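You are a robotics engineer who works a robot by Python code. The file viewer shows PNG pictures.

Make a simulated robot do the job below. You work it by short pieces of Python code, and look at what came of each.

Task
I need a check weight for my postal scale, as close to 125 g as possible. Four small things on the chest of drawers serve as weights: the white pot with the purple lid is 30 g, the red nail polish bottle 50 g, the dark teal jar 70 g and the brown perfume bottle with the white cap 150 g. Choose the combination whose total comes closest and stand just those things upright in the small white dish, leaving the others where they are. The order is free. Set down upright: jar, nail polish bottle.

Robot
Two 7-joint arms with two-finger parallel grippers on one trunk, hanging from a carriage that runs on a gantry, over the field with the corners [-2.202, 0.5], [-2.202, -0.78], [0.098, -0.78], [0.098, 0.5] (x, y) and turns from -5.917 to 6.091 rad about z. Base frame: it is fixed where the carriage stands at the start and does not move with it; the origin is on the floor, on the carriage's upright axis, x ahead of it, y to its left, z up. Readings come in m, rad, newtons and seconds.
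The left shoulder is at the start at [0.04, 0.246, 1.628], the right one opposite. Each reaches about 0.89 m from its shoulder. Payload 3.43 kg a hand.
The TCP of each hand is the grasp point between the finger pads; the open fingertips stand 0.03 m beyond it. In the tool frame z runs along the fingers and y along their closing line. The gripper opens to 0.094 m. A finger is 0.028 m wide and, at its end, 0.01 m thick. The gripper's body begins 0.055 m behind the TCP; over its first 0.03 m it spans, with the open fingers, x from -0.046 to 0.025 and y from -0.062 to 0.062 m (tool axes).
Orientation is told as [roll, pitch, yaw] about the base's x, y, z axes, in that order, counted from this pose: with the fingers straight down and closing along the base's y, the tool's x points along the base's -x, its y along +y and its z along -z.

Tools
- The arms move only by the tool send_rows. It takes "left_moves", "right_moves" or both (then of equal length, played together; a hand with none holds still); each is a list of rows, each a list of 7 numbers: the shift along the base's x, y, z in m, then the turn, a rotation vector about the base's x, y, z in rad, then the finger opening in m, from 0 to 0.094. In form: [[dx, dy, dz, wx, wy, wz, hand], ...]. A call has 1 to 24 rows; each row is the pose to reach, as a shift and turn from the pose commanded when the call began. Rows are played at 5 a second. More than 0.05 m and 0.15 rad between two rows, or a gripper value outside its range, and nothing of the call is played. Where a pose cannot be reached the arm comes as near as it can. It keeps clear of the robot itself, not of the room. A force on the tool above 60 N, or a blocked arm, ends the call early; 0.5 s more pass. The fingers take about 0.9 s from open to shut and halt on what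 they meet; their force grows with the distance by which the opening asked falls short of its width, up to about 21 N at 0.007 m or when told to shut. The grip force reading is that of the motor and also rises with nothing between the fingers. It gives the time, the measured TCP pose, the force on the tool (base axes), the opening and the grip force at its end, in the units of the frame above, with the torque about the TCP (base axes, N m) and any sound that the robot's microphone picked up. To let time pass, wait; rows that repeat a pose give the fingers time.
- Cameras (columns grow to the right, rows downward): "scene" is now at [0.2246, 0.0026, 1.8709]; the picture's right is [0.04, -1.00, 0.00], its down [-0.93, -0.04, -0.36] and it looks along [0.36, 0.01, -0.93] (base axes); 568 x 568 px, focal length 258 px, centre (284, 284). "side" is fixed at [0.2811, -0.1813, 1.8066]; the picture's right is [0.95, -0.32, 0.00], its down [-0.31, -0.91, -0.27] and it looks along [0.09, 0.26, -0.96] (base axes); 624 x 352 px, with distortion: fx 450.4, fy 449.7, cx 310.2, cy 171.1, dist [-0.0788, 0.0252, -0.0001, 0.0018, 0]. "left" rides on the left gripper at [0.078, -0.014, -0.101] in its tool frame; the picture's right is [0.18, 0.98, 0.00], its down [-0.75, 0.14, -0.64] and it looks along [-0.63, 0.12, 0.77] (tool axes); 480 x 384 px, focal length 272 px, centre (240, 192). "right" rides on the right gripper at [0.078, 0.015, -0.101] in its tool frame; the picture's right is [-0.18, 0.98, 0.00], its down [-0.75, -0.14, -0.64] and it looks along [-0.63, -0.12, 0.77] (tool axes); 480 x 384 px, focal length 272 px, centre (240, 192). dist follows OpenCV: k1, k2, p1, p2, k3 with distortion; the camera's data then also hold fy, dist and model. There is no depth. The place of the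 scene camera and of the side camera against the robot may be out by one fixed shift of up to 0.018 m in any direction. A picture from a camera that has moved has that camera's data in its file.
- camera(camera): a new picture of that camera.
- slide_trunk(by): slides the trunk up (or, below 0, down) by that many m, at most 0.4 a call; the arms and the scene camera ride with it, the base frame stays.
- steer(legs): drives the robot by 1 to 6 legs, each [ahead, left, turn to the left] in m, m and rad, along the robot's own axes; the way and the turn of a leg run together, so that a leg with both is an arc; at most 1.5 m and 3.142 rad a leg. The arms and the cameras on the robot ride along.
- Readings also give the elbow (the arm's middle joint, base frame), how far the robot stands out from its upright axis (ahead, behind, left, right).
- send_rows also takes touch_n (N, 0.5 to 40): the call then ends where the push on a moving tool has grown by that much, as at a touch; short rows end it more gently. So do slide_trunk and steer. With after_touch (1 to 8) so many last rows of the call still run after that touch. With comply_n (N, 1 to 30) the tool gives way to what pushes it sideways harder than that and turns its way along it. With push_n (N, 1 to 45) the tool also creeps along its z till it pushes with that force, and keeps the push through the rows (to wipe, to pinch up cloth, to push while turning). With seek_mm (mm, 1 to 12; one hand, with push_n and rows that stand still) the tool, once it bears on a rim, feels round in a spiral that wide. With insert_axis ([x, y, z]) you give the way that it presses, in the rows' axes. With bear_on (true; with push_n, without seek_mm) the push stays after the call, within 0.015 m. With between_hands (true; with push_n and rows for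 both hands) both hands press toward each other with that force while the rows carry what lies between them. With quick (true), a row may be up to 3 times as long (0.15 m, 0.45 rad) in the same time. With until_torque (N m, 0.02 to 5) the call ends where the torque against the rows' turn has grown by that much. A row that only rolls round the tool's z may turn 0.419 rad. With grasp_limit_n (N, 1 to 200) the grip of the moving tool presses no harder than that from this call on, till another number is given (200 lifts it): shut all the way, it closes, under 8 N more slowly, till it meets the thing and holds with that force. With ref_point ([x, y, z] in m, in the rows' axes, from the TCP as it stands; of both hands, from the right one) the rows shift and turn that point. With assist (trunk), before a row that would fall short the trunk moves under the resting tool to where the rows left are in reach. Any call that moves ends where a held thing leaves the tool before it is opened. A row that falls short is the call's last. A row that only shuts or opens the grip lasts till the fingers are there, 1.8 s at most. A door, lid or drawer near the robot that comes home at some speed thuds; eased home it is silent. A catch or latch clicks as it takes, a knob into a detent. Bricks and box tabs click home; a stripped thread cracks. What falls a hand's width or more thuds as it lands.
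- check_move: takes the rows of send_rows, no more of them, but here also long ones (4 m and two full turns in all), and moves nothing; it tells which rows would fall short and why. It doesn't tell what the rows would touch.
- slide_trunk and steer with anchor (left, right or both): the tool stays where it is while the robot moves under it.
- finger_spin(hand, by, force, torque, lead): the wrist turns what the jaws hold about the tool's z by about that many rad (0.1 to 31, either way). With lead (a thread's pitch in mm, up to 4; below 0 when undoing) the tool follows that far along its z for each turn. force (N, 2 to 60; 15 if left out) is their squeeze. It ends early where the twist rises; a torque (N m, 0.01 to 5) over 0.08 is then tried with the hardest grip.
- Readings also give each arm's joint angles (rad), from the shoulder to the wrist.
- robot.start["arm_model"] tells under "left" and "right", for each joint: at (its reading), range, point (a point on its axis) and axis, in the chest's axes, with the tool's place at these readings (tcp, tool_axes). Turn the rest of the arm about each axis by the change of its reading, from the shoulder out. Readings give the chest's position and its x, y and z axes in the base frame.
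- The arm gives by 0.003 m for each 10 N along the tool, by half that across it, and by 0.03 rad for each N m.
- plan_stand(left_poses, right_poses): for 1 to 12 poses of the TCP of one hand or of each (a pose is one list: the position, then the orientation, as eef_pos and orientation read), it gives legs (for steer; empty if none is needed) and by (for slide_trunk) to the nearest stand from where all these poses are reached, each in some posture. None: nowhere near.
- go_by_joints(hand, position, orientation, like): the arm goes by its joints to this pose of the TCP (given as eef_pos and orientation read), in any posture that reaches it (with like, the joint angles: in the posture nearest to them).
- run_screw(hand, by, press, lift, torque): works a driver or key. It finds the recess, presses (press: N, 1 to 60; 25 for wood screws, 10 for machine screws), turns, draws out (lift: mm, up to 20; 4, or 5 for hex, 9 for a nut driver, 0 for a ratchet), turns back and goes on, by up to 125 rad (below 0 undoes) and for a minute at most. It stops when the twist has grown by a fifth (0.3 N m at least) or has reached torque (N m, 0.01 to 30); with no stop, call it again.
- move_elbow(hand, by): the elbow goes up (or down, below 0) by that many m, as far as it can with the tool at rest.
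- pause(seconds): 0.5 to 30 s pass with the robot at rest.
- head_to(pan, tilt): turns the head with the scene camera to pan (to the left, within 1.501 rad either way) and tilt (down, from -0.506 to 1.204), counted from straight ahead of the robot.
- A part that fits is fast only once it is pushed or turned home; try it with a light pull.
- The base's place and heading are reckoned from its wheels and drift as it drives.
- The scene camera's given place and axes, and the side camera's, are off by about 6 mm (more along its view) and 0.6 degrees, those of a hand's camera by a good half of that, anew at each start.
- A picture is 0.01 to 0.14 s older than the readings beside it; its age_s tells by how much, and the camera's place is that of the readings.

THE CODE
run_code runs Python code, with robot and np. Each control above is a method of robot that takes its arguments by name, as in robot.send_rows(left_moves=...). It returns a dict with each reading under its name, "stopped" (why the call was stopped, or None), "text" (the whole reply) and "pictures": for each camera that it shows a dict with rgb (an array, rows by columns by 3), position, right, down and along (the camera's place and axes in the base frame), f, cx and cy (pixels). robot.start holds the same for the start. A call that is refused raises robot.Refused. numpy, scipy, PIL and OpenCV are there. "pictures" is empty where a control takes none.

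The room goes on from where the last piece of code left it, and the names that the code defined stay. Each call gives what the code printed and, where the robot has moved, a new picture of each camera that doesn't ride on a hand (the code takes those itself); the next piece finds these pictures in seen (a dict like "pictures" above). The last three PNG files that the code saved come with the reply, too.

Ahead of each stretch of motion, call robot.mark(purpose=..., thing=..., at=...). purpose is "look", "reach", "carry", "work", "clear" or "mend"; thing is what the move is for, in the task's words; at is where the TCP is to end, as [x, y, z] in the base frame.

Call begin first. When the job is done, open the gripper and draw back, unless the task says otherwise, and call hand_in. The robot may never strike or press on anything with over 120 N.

Request:
begin()

```text
The code runs in /workdir/runs/start0.
time_s: 0.0
left_eef_pos: [0.4918, 0.1851, 1.1039]
left_orientation: [0.0, 0.001, 0.001]
left_wrist_force: [0.6, 0.1, 0.0]
left_torque: [0.05, 0.02, 0.01]
left_width: 0.0942
left_finger_force: 0.1
left_joint angles: [0.185, -0.024, -0.131, 1.452, -0.005, -1.639, 0.14]
left_elbow: [0.1326, 0.2308, 1.2977]
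right_eef_pos: [0.545, -0.2753, 1.1639]
right_orientation: [0.001, -0.001, -0.001]
right_wrist_force: [-0.2, 0.0, -0.5]
right_torque: [0.02, 0.02, 0.03]
right_width: 0.0941
right_finger_force: 0.1
right_joint angles: [0.349, 0.017, 0.058, 1.4, -0.021, -1.749, -0.04]
right_elbow: [0.1842, -0.2546, 1.3197]
trunk travel left (down, up): [-0.781, 0.0]
robot x, y, heading: [0.0004, 0.0032, -0.004]
stands out: [0.592, 0.094, 0.305, 0.336]
chest position: [-0.0002, 0.0001, 1.6277]
chest axes: [[1.0, 0.0, 0.0], [0.0, 1.0, 0.0], [0.0, 0.0, 1.0]]
head pan, tilt: [0.042, 1.201]
at 0 s; pictures: scene, side
```

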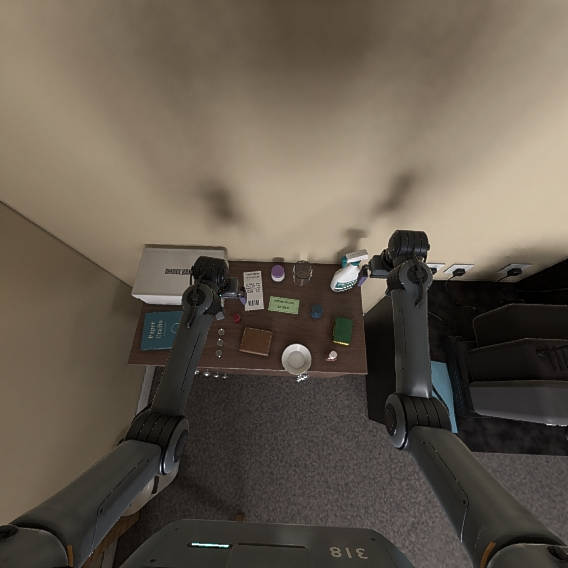

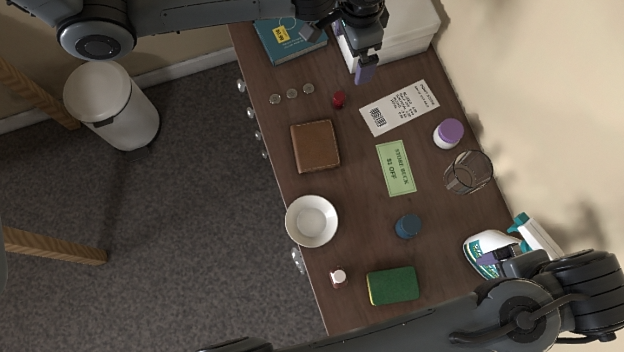

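```python
from PIL import Image
import cv2, json
print(robot.start.keys())
P0=robot.start['pictures']
for k,v in P0.items():
    print(k,{a:(b if a!='rgb' else b.shape) for a,b in v.items()})
def up(img,box,s,name):
    x0,y0,x1,y1=box
    c=img[y0:y1,x0:x1]
    c=cv2.resize(c,None,fx=s,fy=s,interpolation=cv2.INTER_CUBIC)
    Image.fromarray(c).save(name)
up(P0['side']['rgb'],(260,60,540,330),4,'side_z.png')
L0=robot.camera(camera='left'); R0=robot.camera(camera='right')
print(L0.keys())
l0=L0['pictures']['left']; r0=R0['pictures']['right']
print({a:b for a,b in l0.items() if a!='rgb'});print({a:b for a,b in r0.items() if a!='rgb'})
up(l0['rgb'],(0,0,480,384),2,'l0.png');up(r0['rgb'],(0,0,480,384),2,'r0.png')
print(robot.start['arm_model'])
```

```text
dict_keys(['stopped', 'text', 'time_s', 'left_eef_pos', 'left_orientation', 'left_wrist_force', 'left_torque', 'left_width', 'left_finger_force', 'left_joint angles', 'left_elbow', 'right_eef_pos', 'right_orientation', 'right_wrist_force', 'right_torque', 'right_width', 'right_finger_force', 'right_joint angles', 'right_elbow', 'trunk travel left (down, up)', 'robot x, y, heading', 'stands out', 'chest position', 'chest axes', 'head pan, tilt', 'pictures', 'arm_model'])
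scene {'position': array([0.2246, 0.0026, 1.8709]), 'right': array([ 0.0415, -0.9991,  0.    ]), 'down': array([-0.9312, -0.0386, -0.3624]), 'along': array([ 0.362,  0.015, -0.932]), 'f': 257.8, 'cx': 284.0, 'cy': 284.0, 'age_s': 0.043, 'rgb': (568, 568, 3)}
right {'position': array([ 0.468 , -0.2604,  1.2647]), 'right': array([1.848e-01, 9.828e-01, 6.000e-04]), 'down': array([ 0.7535, -0.1422,  0.6419]), 'along': array([ 0.6309, -0.1181, -0.7668]), 'f': 271.6, 'cx': 240.0, 'cy': 192.0, 'age_s': 0.018, 'rgb': (384, 480, 3)}
left {'position': array([0.4162, 0.1701, 1.2045]), 'right': array([-1.837e-01,  9.830e-01, -4.000e-04]), 'down': array([0.7533, 0.141 , 0.6425]), 'along': array([ 0.6316,  0.1177, -0.7663]), 'f': 271.6, 'cx': 240.0, 'cy': 192.0, 'age_s': 0.022, 'rgb': (384, 480, 3)}
side {'position': array([ 0.2811, -0.1813,  1.8066]), 'right': array([ 0.9476, -0.3195,  0.    ]), 'down': array([-0.3072, -0.9111, -0.2746]), 'along': array([ 0.0877,  0.2602, -0.9616]), 'f': 450.4, 'cx': 310.2, 'cy': 171.1, 'fy': 449.7, 'dist': array([-0.0788,  0.0252, -0.0001,  0.0018,  0.    ]), 'model': 'radial', 'age_s': 0.064, 'rgb': (352, 624, 3)}
dict_keys(['stopped', 'text', 'taken', 'pictures'])
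{'position': array([0.4162, 0.1701, 1.2045]), 'right': array([-1.837e-01,  9.830e-01, -4.000e-04]), 'down': array([0.7533, 0.141 , 0.6425]), 'along': array([ 0.6316,  0.1177, -0.7663]), 'f': 271.6, 'cx': 240.0, 'cy': 192.0, 'age_s': 0.022}
{'position': array([ 0.468 , -0.2604,  1.2647]), 'right': array([1.848e-01, 9.828e-01, 6.000e-04]), 'down': array([ 0.7535, -0.1422,  0.6419]), 'along': array([ 0.6309, -0.1181, -0.7668]), 'f': 271.6, 'cx': 240.0, 'cy': 192.0, 'age_s': 0.018}
{'left': {'at': [0.18483, -0.02496, -0.13125, 1.45264, -0.00524, -1.63921, 0.13893], 'range': [[-1.15192, 2.96706], [-0.40143, 2.56563], [-2.56563, 2.56563], [0.03491, 2.51327], [-1.46608, 1.46608], [-2.00713, 2.00713], [-3.00197, 3.00197]], 'point': [[0.04, 0.1732, 0.0], [0.04, 0.2462, 0.0], [0.0587, 0.2436, -0.0999], [0.1327, 0.2336, -0.3271], [0.4147, 0.1957, -0.339], [0.4919, 0.1849, -0.3336], [0.4919, 0.1849, -0.3886]], 'axis': [[0.0, -1.0, 0.0], [0.983, 0.0, 0.1838], [-0.1837, 0.025, 0.9827], [-0.1332, -0.9911, 0.0004], [-0.0676, 0.0094, 0.9977], [-0.1383, -0.9904, 0.0], [0.0001, 0.0, 1.0]], 'slides': [False, False, False, False, False, False, False], 'tcp': [0.4919, 0.1849, -0.5236], 'tool_axes': [[-1.0, -0.0001, 0.0001], [-0.0001, 1.0, 0.0], [-0.0001, 0.0, -1.0]]}, 'right': {'at': [0.34872, 0.01728, 0.05829, 1.39993, -0.02094, -1.74899, -0.03997], 'range': [[-1.15192, 2.96706], [-0.40143, 2.56563], [-2.56563, 2.56563], [0.03491, 2.51327], [-1.46608, 1.46608], [-2.00713, 2.00713], [-3.00197, 3.00197]], 'point': [[0.04, -0.1732, 0.0], [0.04, -0.2462, 0.0], [0.0747, -0.2479, -0.0955], [0.1851, -0.2538, -0.3076], [0.4687, -0.2711, -0.2882], [0.5455, -0.2742, -0.2744], [0.5455, -0.2742, -0.3294]], 'axis': [[0.0, -1.0, 0.0], [-0.9398, 0.0, -0.3417], [0.3417, -0.0172, -0.9397], [-0.0606, -0.9982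, -0.0037], [0.1772, -0.0071, -0.9841], [-0.04, -0.9992, 0.0], [0.0001, 0.0, -1.0]], 'slides': [False, False, False, False, False, False, False], 'tcp': [0.5455, -0.2742, -0.4644], 'tool_axes': [[-1.0, 0.0, -0.0001], [0.0, 1.0, 0.0], [0.0001, 0.0, -1.0]]}}
at 0 s; pictures: side_z.png, l0.png, r0.png
```

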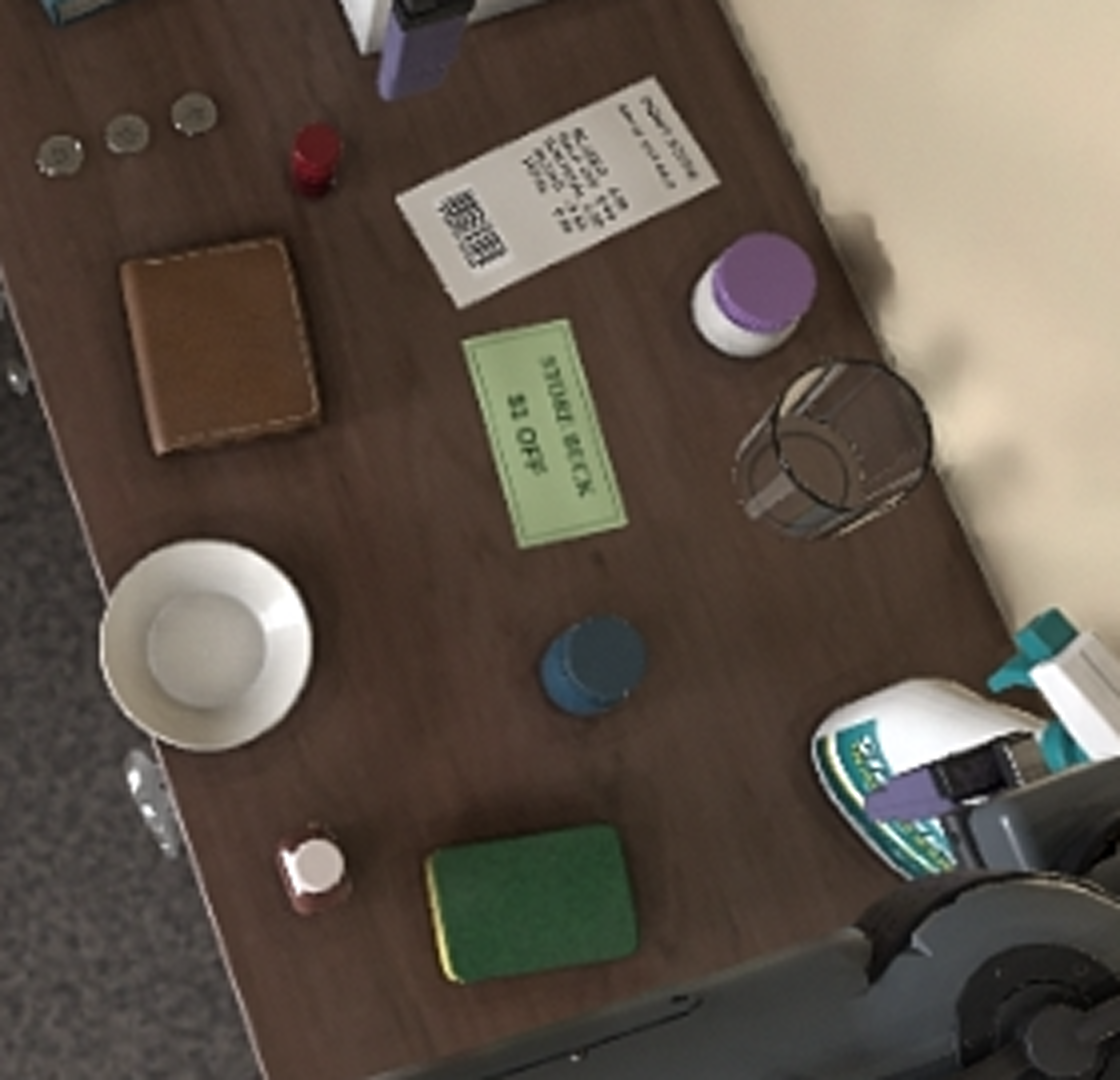

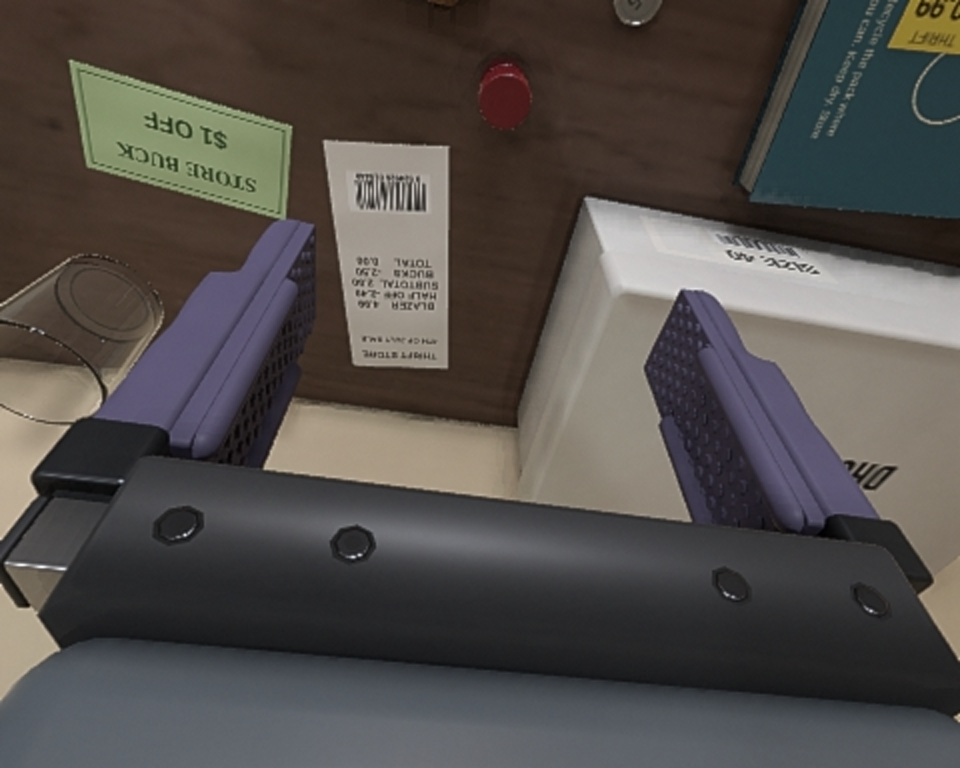

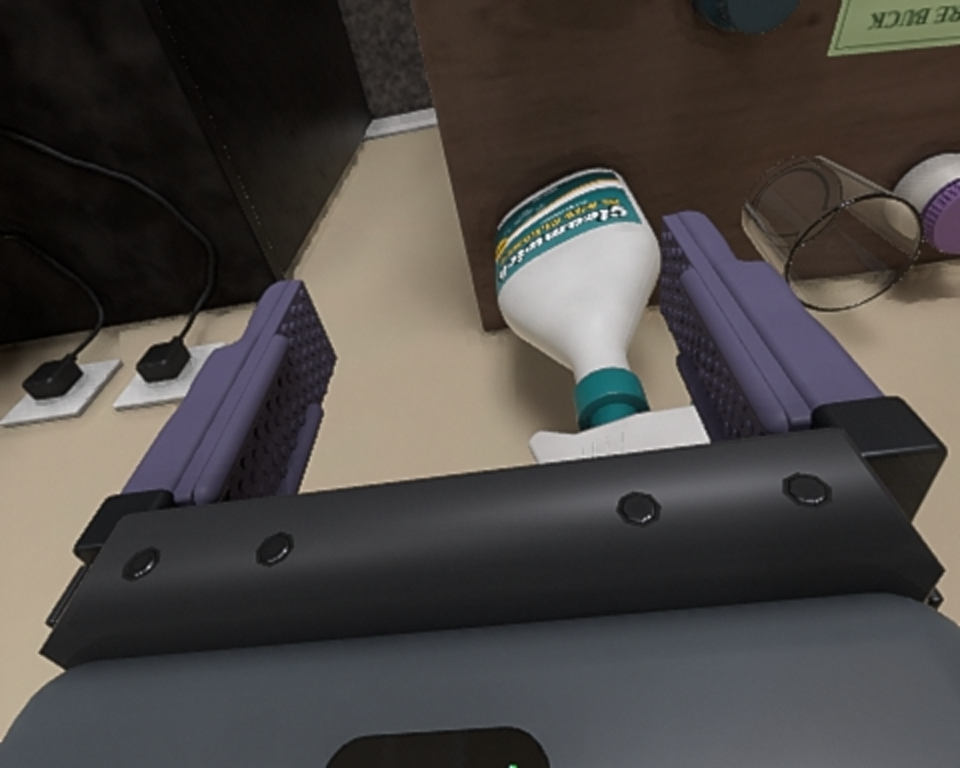

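```python
def up(img,box,s,name,gain=1.0,grid=None):
    x0,y0,x1,y1=box
    c=img[y0:y1,x0:x1].astype(np.float32)
    c=255*(np.clip(c/255,0,1)**(1/gain))
    c=cv2.resize(c,None,fx=s,fy=s,interpolation=cv2.INTER_CUBIC)
    c=np.clip(c,0,255).astype(np.uint8)
    Image.fromarray(c).save(name)
    return c
up(P0['scene']['rgb'],(220,250,360,390),8,'scene_z.png',1.4)
up(P0['side']['rgb'],(275,180,435,300),7,'side_z.png',1.3)
up(P0['side']['rgb'],(310,70,450,210),8,'side_z2.png',1.4)
```

```text
at 0 s; pictures: scene_z.png, side_z.png, side_z2.png
```

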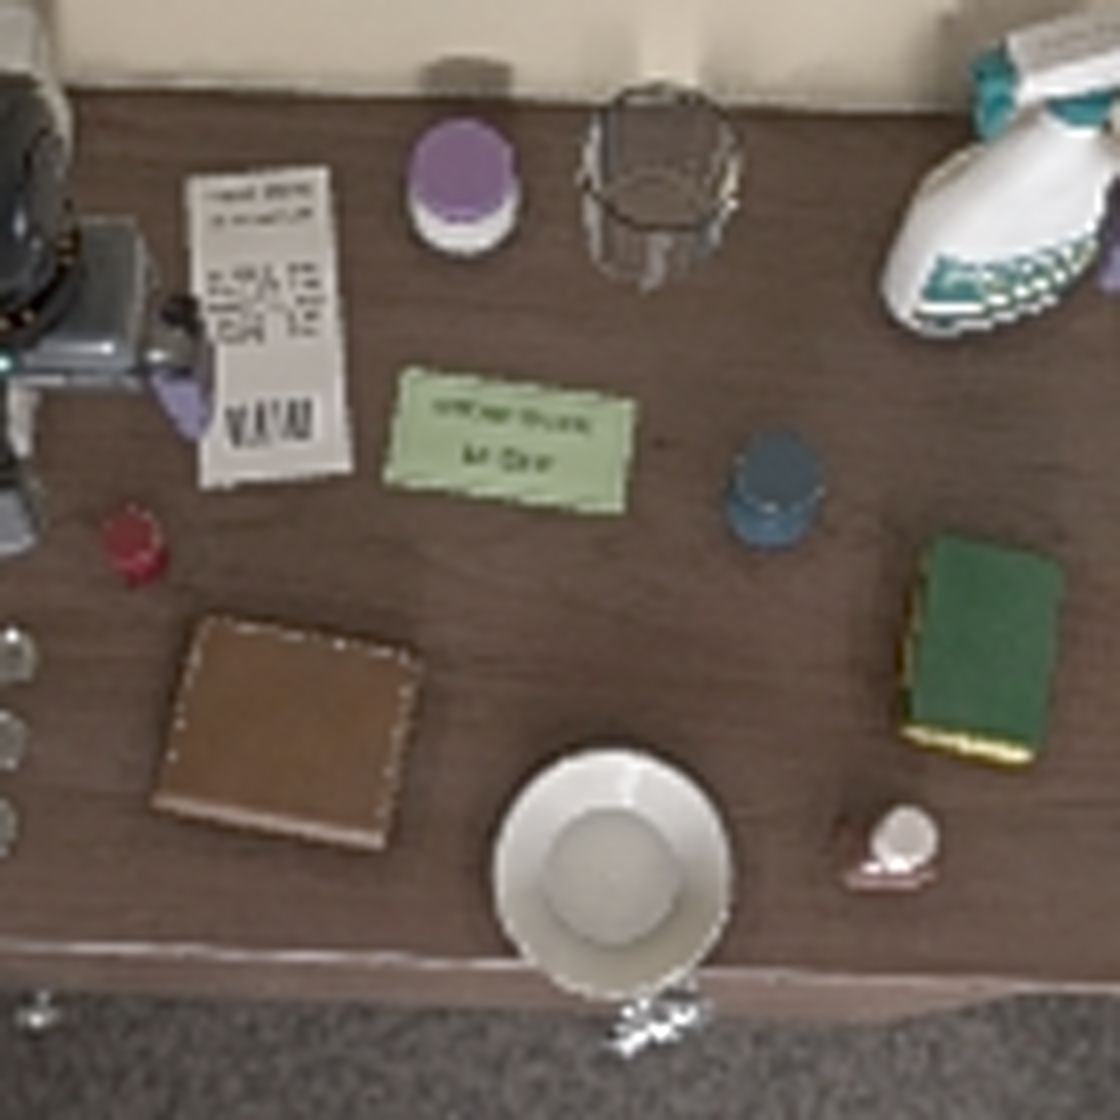

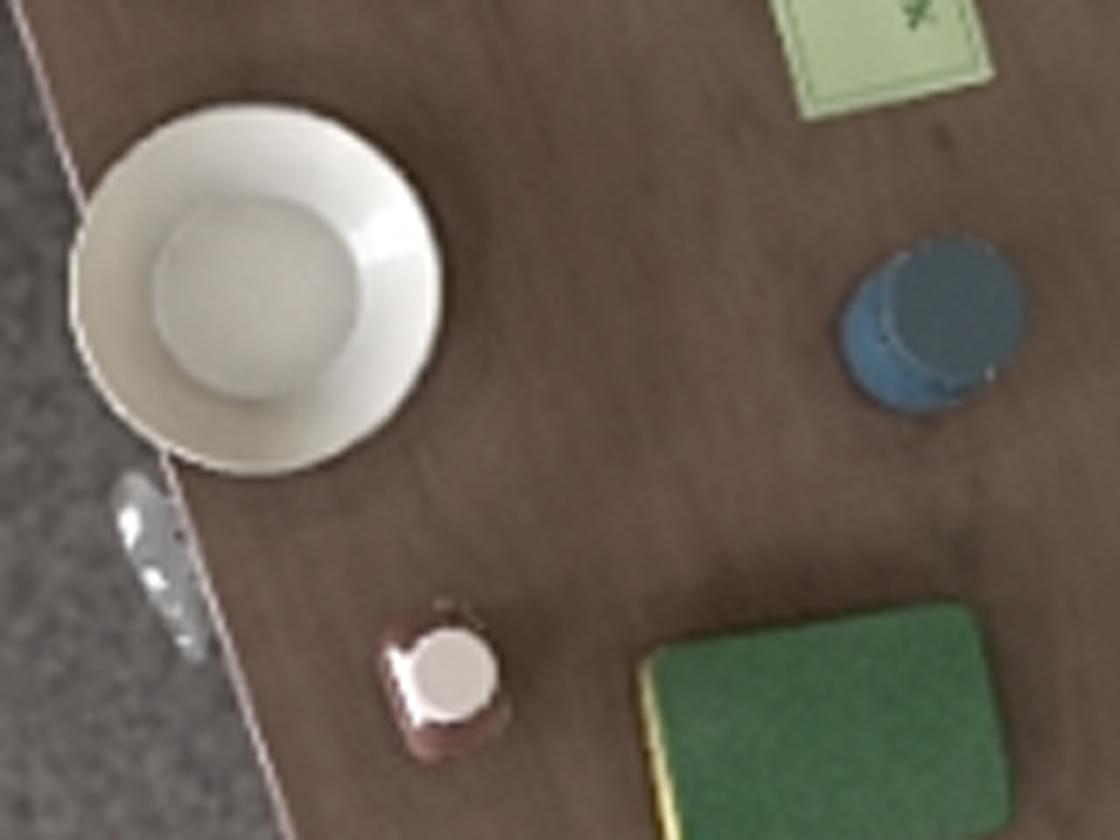

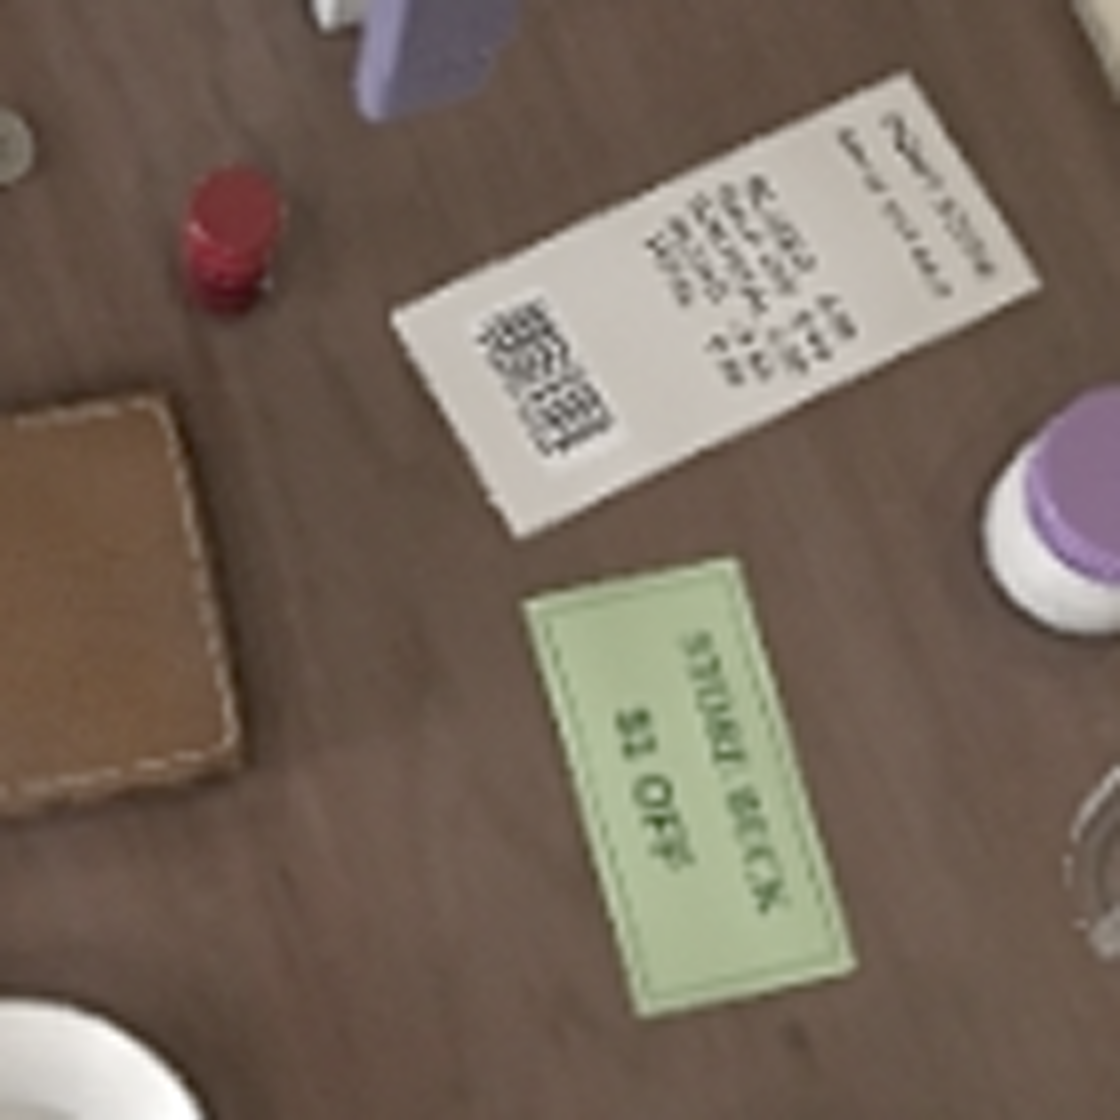

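```python
up(l0['rgb'],(20,0,300,200),4,'l0.png',1.3)
up(r0['rgb'],(330,0,480,100),7,'r0.png',1.6)
up(l0['rgb'],(220,15,285,80),14,'l0b.png',1.6)
```

```text
at 0 s; pictures: l0.png, r0.png, l0b.png
```

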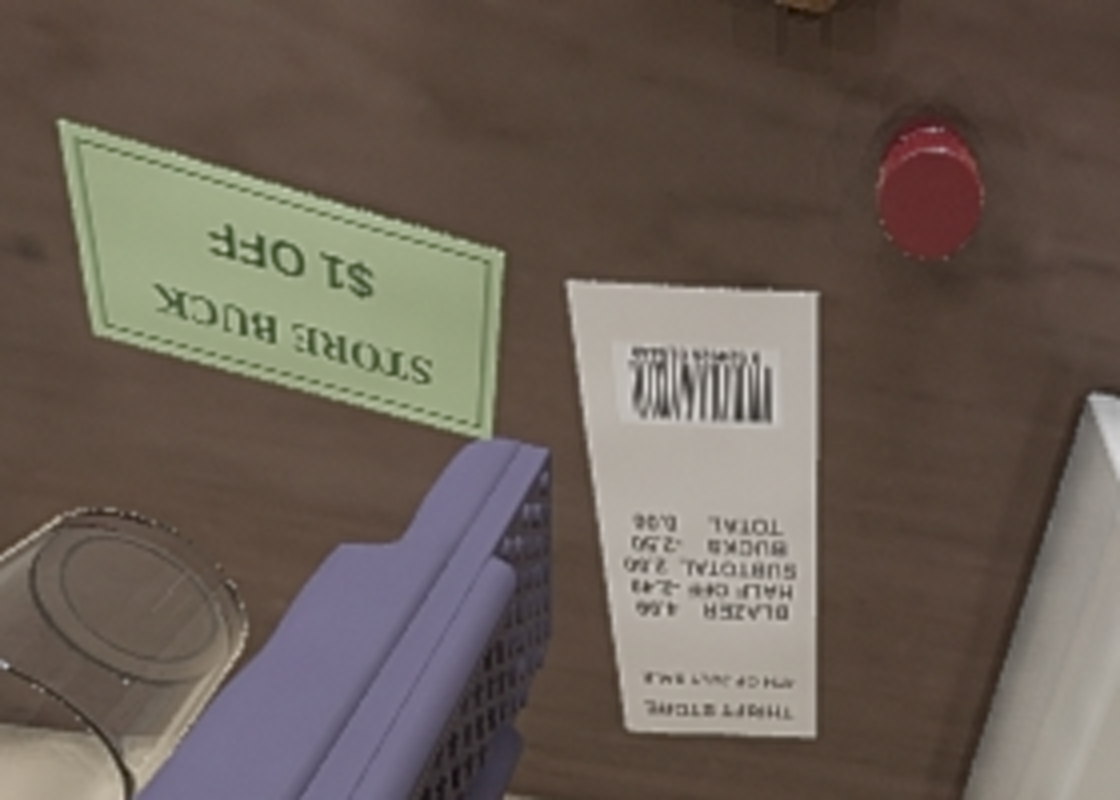

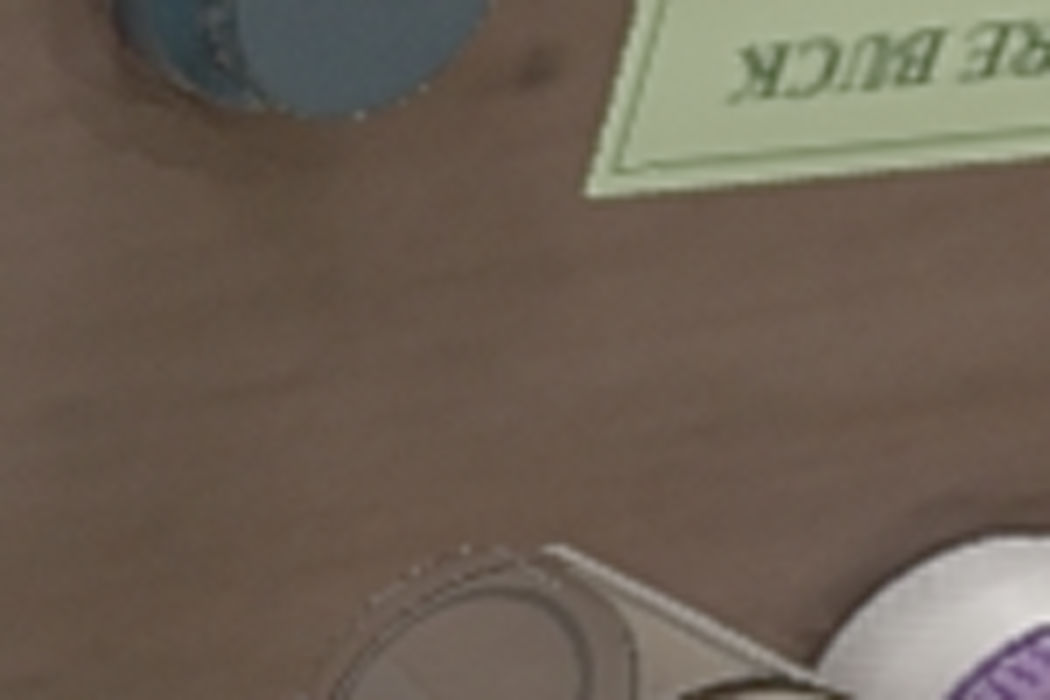

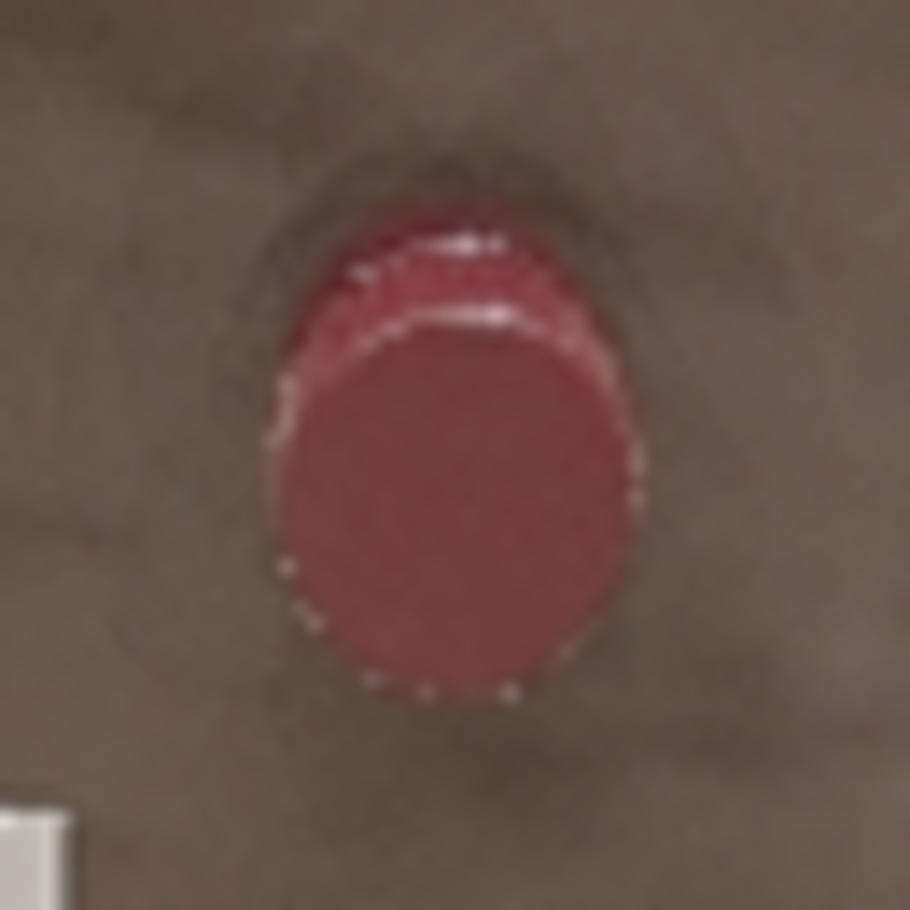

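```python
from scipy.spatial.transform import Rotation as Rot
from scipy.optimize import least_squares
def camR(c): 
    M=np.array([c['right'],c['down'],c['along']],float).T
    u,s,vt=np.linalg.svd(M); return u@vt
def proj(c,X,corr=None):
    X=np.atleast_2d(X); R=camR(c); p=np.array(c['position'],float)
    if corr is not None:
        p=p+R@corr[:3]; R=R@Rot.from_rotvec(corr[3:]).as_matrix()
    Y=(X-p)@R; x=Y[:,0]/Y[:,2]; y=Y[:,1]/Y[:,2]
    if 'dist' in c:
        k1,k2,p1,p2,k3=c['dist']; r2=x*x+y*y; d=1+k1*r2+k2*r2*r2+k3*r2**3
        x,y=x*d+2*p1*x*y+p2*(r2+2*x*x), y*d+p1*(r2+2*y*y)+2*p2*x*y
    return np.stack([c['f']*x+c['cx'],c.get('fy',c['f'])*y+c['cy']],1)
def ray(c,uv,corr=None):
    R=camR(c); p=np.array(c['position'],float)
    if corr is not None:
        p=p+R@corr[:3]; R=R@Rot.from_rotvec(corr[3:]).as_matrix()
    if 'dist' in c:
        K=np.array([[c['f'],0,c['cx']],[0,c['fy'],c['cy']],[0,0,1]])
        x,y=cv2.undistortPoints(np.array([[uv]],float),K,np.array(c['dist'],float))[0,0]
    else: x,y=(uv[0]-c['cx'])/c['f'],(uv[1]-c['cy'])/c['f']
    d=R@np.array([x,y,1]); return p,d/np.linalg.norm(d)
def onz(c,uv,z,corr=None):
    p,d=ray(c,uv,corr); return p+d*(z-p[2])/d[2]
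def tri(rays):
    A=np.zeros((3,3));b=np.zeros(3)
    for p,d in rays:
        M=np.eye(3)-np.outer(d,d);A+=M;b+=M@p
    X=np.linalg.solve(A,b)
    return X,[float(np.linalg.norm(np.cross(X-p,d))) for p,d in rays]
sc=lambda X,Y:(220+X/8,250+Y/8)
s2=lambda X,Y:(310+X/8,70+Y/8)
s1=lambda X,Y:(275+X/7,180+Y/7)
ll=lambda X,Y:(20+X/4,Y/4)
rr=lambda X,Y:(330+X/7,Y/7)
cams={'scene':P0['scene'],'side':P0['side'],'l0':l0,'r0':r0}
obs={
'v_nl':{'scene':sc(384,485),'side':s2(522,602),'l0':ll(505,251)},
'v_nr':{'scene':sc(625,516),'side':s2(641,1019),'l0':ll(57,118)},
'v_fr':{'scene':sc(637,399),'side':s2(858,968),'l0':ll(94,334),'r0':rr(584,198)},
'v_fl':{'scene':sc(403,366),'side':s2(738,556),'l0':ll(492,442)},
'r_nl':{'scene':sc(201,490),'side':s2(389,316),'l0':ll(819,292)},
'r_nr':{'scene':sc(354,471),'side':s2(519,540),'l0':ll(566,280)},
'r_fr':{'scene':sc(329,165),'side':s2(1043,286),'l0':ll(626,731)},
'r_fl':{'scene':sc(185,176),'side':s2(906,70),'l0':ll(817,738)},
'spot':{'scene':sc(659,442),'side':s2(797,1036),'l0':ll(24,247),'r0':rr(534,68)},
'np_top':{'scene':sc(131,537),'side':s2(236,212),'l0':(220+457/14,15+505/14)},
'jar_top':{'scene':sc(779,470),'side':s1(956,305)},
'dish_rim':{'scene':sc(613,873),'side':s1(256,288)},
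'dish_bot':{'scene':sc(613,876),'side':s1(256,298)},
}
for k,o in obs.items():
    print(k,tri([ray(cams[c],uv) for c,uv in o.items()]))
flat=[k for k in obs if k[:2] in('v_','r_') or k=='spot']
def ba():
    names=list(obs); cn=['scene','side','left','right']
    cmap={c:(c if c in('scene','side') else ('left' if c[0]=='l' else 'right')) for c in cams}
    X0=np.array([tri([ray(cams[c],uv) for c,uv in obs[k].items()])[0] for k in names])
    def f(x):
        C=x[:24].reshape(4,6); zt=x[24]; X=x[25:].reshape(-1,3); r=[]
        for i,k in enumerate(names):
            for c,uv in obs[k].items():
                r+=list((proj(cams[c],X[i],C[cn.index(cmap[c])])[0]-uv)/0.4)
            if k in flat: r.append((X[i,2]-zt)/0.0003)
        for j in range(4):
            r+=list(C[j,:3]/(0.010 if j<2 else 0.0025))+list(C[j,3:]/(0.007 if j<2 else 0.004))
        return np.array(r)
    s=least_squares(f,np.r_[np.zeros(24),X0[0,2],X0.ravel()])
    cov=np.linalg.inv(s.jac.T@s.jac); sd=np.sqrt(np.diag(cov))
    C={n:s.x[6*j:6*j+6] for j,n in enumerate(cn)}
    print('cost',s.cost,'zt',s.x[24],sd[24])
    for n in cn: print(n,C[n].round(4))
    X={}
    for i,k in enumerate(names):
        X[k]=s.x[25+3*i:28+3*i]; print(k,X[k].round(4),sd[25+3*i:28+3*i].round(4))
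    return C,s.x[24],X
C,zt,X=ba()
```

```text
v_nl (array([0.51211325, 0.08019742, 0.87288896]), [0.016011331502944932, 0.008101223373301205, 0.007912358138789323])
v_nr (array([ 0.50264215, -0.0397335 ,  0.86509262]), [0.01572142162533787, 0.008053558521566324, 0.0077714168114032586])
v_fr (array([ 0.56713416, -0.04724047,  0.85826853]), [0.015798632410161533, 0.008006355996988552, 0.0055740969939655485, 0.005832994460171165])
v_fl (array([0.57230621, 0.07407328, 0.8749763 ]), [0.01380305022827019, 0.008464987447280902, 0.005538806410670956])
r_nl (array([0.5044718 , 0.16938096, 0.8805579 ]), [0.016656823190279176, 0.00881141697244322, 0.007869601525461225])
r_nr (array([0.51769649, 0.09669248, 0.87325158]), [0.015290731013058263, 0.00819176836903877, 0.00710884006463962])
r_fr (array([0.67975666, 0.11982803, 0.8807113 ]), [0.013123051748037875, 0.01064486900142707, 0.0033834036791661097])
r_fl (array([0.66662978, 0.19211606, 0.88652657]), [0.011953677661723892, 0.010792810159682822, 0.0015847215092963463])
spot (array([ 0.54428478, -0.05977305,  0.85824137]), [0.015545486929172552, 0.008306557588735036, 0.005704231082568629, 0.006096748974299905])
np_top (array([0.46733202, 0.19318961, 0.92339038]), [0.015086129815827205, 0.007159810334241405, 0.008048184696665068])
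jar_top (array([ 0.50417958, -0.11112496,  0.93434675]), [0.00990769760968391, 0.009907697609683783])
dish_rim (array([ 0.32234063, -0.0382242 ,  0.89525347]), [0.010653003106695152, 0.010653003106695032])
dish_bot (array([ 0.32220476, -0.03885459,  0.88140305]), [0.010617909988714327, 0.010617909988714447])
cost 7.445852305327578 zt 0.8576247896051803 0.003886163328332681
scene [ 0.0014 -0.0128  0.0012  0.0078  0.0013  0.0053]
side [ 0.0036  0.0054 -0.0011 -0.0025 -0.0015  0.0009]
left [ 0.0003 -0.001  -0.0003  0.0003  0.0012 -0.0007]
right [ 0.0004  0.0002 -0.0002 -0.0001  0.0004  0.0004]
v_nl [0.5237 0.0773 0.8576] [0.0022 0.0023 0.0039]
v_nr [ 0.5116 -0.0438  0.8576] [0.0022 0.0023 0.0039]
v_fr [ 0.5724 -0.0496  0.8576] [0.0024 0.0023 0.0039]
v_fl [0.5856 0.071  0.8576] [0.0024 0.0023 0.0039]
r_nl [0.5181 0.1707 0.8576] [0.0022 0.0026 0.0039]
r_nr [0.529  0.0949 0.8576] [0.0022 0.0023 0.0039]
r_fr [0.7003 0.1193 0.8576] [0.0031 0.0026 0.0039]
r_fl [0.6897 0.1957 0.8576] [0.0031 0.0029 0.0039]
spot [ 0.5493 -0.0628  0.8577] [0.0023 0.0023 0.0039]
np_top [0.4783 0.195  0.9045] [0.0022 0.0027 0.0052]
jar_top [ 0.5195 -0.1164  0.9137] [0.0036 0.0025 0.0106]
dish_rim [ 0.3336 -0.0413  0.8747] [0.0024 0.0026 0.0112]
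dish_bot [ 0.3334 -0.042   0.8606] [0.0025 0.0026 0.0114]
at 0 s; pictures: none, as the robot has not moved
```

```python
def circ(cx,cy,z,r,n=90):
    t=np.linspace(0,2*np.pi,n); return np.stack([cx+r*np.cos(t),cy+r*np.sin(t),np.full(n,z)],1)
def overlay(c,corr,box,s,curves,gain=1.4,name=None):
    x0,y0,x1,y1=box
    im=c['rgb'][y0:y1,x0:x1].astype(np.float32)
    im=255*(np.clip(im/255,0,1)**(1/gain))
    im=np.clip(cv2.resize(im,None,fx=s,fy=s,interpolation=cv2.INTER_CUBIC),0,255).astype(np.uint8).copy()
    for cu in curves:
        uv=(proj(c,cu,corr)-[x0,y0])*s
        for p in uv: cv2.circle(im,(int(round(p[0])),int(round(p[1]))),1,(0,255,0),-1)
    if name: Image.fromarray(im).save(name)
    return im
def fitc(c,corr,pts,z):
    Q=np.array([onz(c,p,z,corr) for p in pts])[:,:2]
    s=least_squares(lambda x:np.linalg.norm(Q-x[:2],axis=1)-x[2],[*Q.mean(0),0.02])
    return s.x.round(4),np.abs(s.fun).max().round(4)
print('rim',fitc(cams['side'],C['side'],[s1(70,290),s1(443,288),s1(256,102),s1(256,475)],0.88))
print('floor',fitc(cams['side'],C['side'],[s1(152,298),s1(361,296),s1(256,195),s1(256,401)],0.861))
print('floor sc',fitc(cams['scene'],C['scene'],[sc(543,876),sc(683,876),sc(613,808),sc(613,945)],0.861))
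print('jar top',fitc(cams['side'],C['side'],[s1(885,305),s1(1027,305),s1(956,235),s1(956,377)],0.91))
print('jar base',fitc(cams['side'],C['side'],[s1(841,338),s1(918,412),s1(862,389),s1(862,283)],0.86))
b=lambda X,Y:(220+X/14,15+Y/14)
print('np top',fitc(l0,C['left'],[b(275,500),b(640,485),b(460,315),b(450,698),b(315,622),b(568,652)],0.9045))
print('np base',fitc(l0,C['left'],[b(305,305),b(450,195),b(370,225),b(540,225),b(590,300)],0.859))
print('jar r0',fitc(r0,C['right'],[rr(236,20),rr(262,85),rr(340,118),rr(425,90),rr(488,10)],0.91))
print('jar r0 base',fitc(r0,C['right'],[rr(118,5),rr(135,48),rr(175,88),rr(225,108)],0.86))
up(P0['side']['rgb'],(385,205,430,250),20,'a.png',1.7)
up(P0['side']['rgb'],(320,80,360,120),20,'b.png',1.7)
up(P0['side']['rgb'],(280,188,344,252),16,'c.png',0.7)
```

```text
rim (array([ 0.3336, -0.0415,  0.0556]), np.float64(0.0003))
floor (array([ 0.3335, -0.0419,  0.0315]), np.float64(0.0001))
floor sc (array([ 0.334 , -0.0418,  0.0322]), np.float64(0.0009))
jar top (array([ 0.5201, -0.1163,  0.0206]), np.float64(0.0001))
jar base (array([ 0.5177, -0.1174,  0.0225]), np.float64(0.0002))
np top (array([0.4787, 0.1951, 0.0127]), np.float64(0.0004))
np base (array([0.4786, 0.1959, 0.0125]), np.float64(0.0002))
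jar r0 (array([ 0.5203, -0.1143,  0.0203]), np.float64(0.0006))
jar r0 base (array([ 0.5151, -0.108 ,  0.0312]), np.float64(0.0001))
at 0 s; pictures: a.png, b.png, c.png
```

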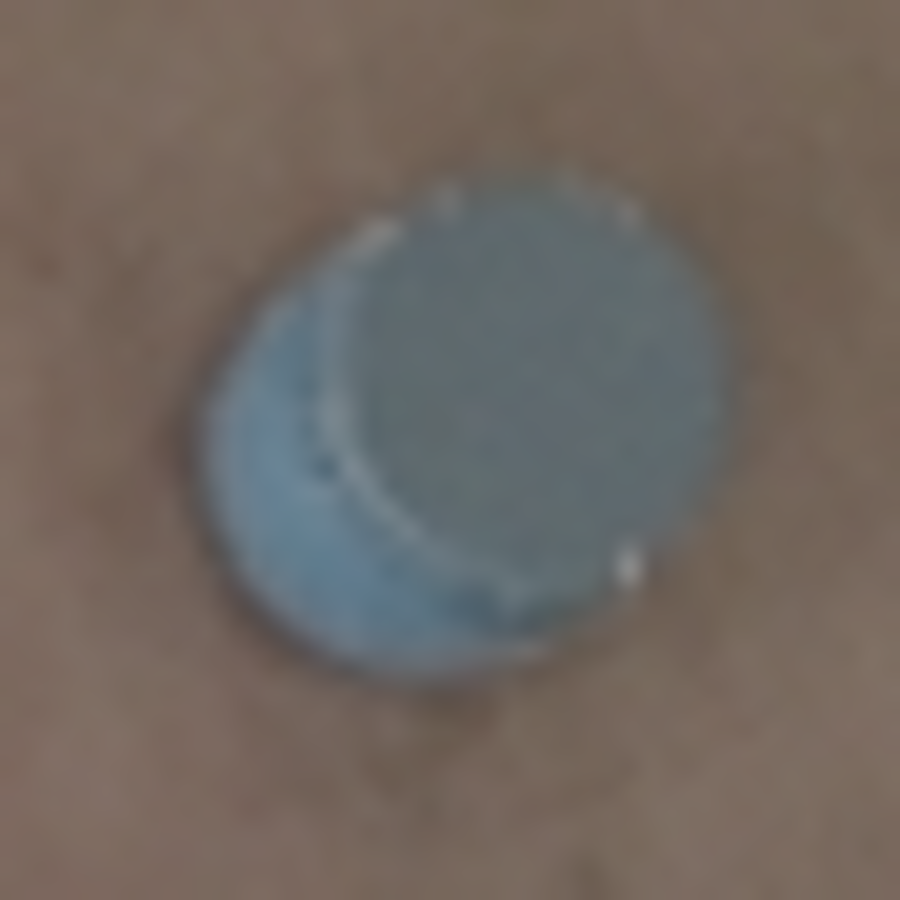

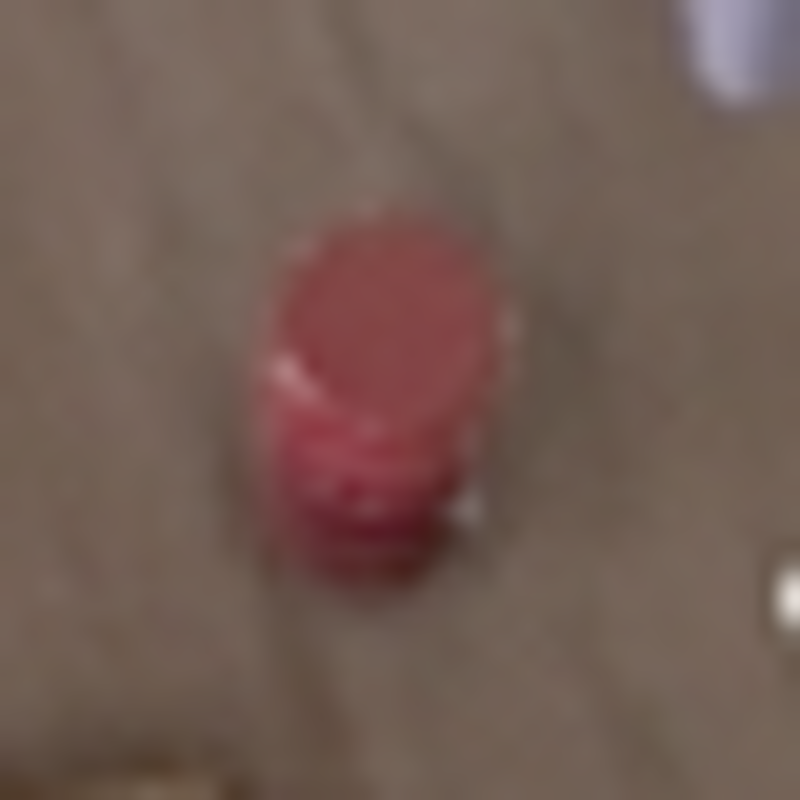

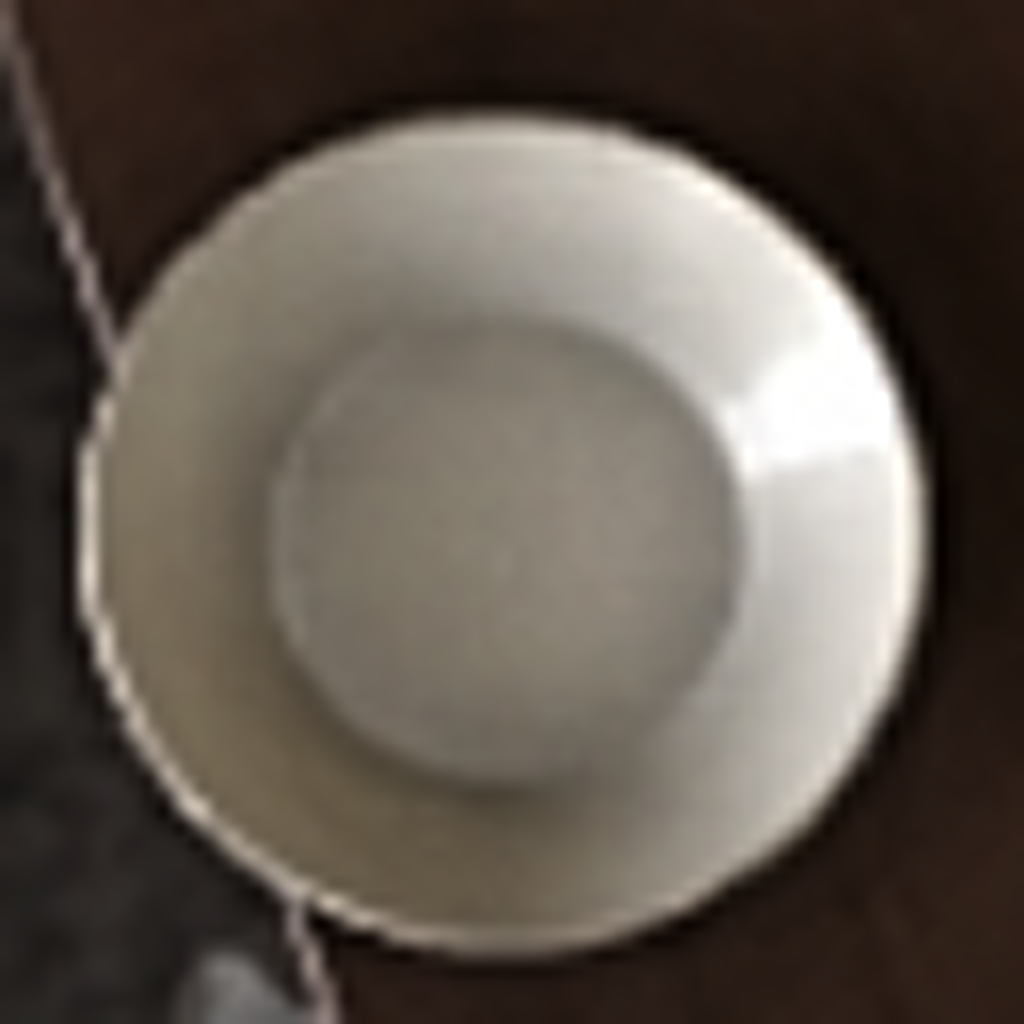

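```python
up(P0['side']['rgb'],(450,195,590,300),8,'a.png',1.2)
up(P0['scene']['rgb'],(320,235,400,305),12,'b.png',1.2)
up(P0['side']['rgb'],(290,0,450,110),7,'c.png',1.2)
# box bottom corner & lid corner in left cam
print('box base corner',onz(l0,(586/2,198/2),zt,C['left']), onz(P0['side'],(260+368/4,60+55/4),zt,C['side']))
for z in (0.93,0.95,0.97,0.99): print(z,onz(l0,(612/2,285/2),z,C['left']))
print('spray base',[onz(P0['side'],(260+a/4,60+b_/4),zt,C['side']).round(3) for a,b_ in[(812,750),(850,830),(900,880)]])
print(robot.check_move(right_moves=[[-0.025,0.16,-0.26,0,0,0,0.07]])['text'])
print(robot.check_move(left_moves=[[-0.013,0.01,-0.20,0,0,0,0.05]])['text'])
print(robot.plan_stand(left_poses=[[0.479,0.195,0.905,0,0,0],[0.315,-0.042,0.908,0,0,0],[0.315,-0.042,1.0,0,0,0]],right_poses=[[0.52,-0.115,0.905,0,0,0],[0.344,-0.042,0.908,0,0,0],[0.344,-0.042,1.0,0,0,0]])['text'])
```

```text
box base corner [0.53361605 0.26222055 0.85762479] [0.53558093 0.2605296  0.85762479]
0.93 [0.55445804 0.27309785 0.93      ]
0.95 [0.54429541 0.26558734 0.95      ]
0.97 [0.53413278 0.25807682 0.97      ]
0.99 [0.52397015 0.25056631 0.99      ]
spray base [array([ 0.618, -0.195,  0.858]), array([ 0.621, -0.24 ,  0.858]), array([ 0.635, -0.272,  0.858])]
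right hand would fall short: row 1 (row 1: the arm is stretched; short by 0.043 m and 0.0 rad; the last pose is in reach with the trunk moved by -0.15 m; with assist the robot looks for a place from which the rows are in reach)
every row is in reach
legs: [[0.075, 0.0, 0.0]]
by: -0.2
at 0 s; pictures: scene, side, a.png, b.png, c.png
```

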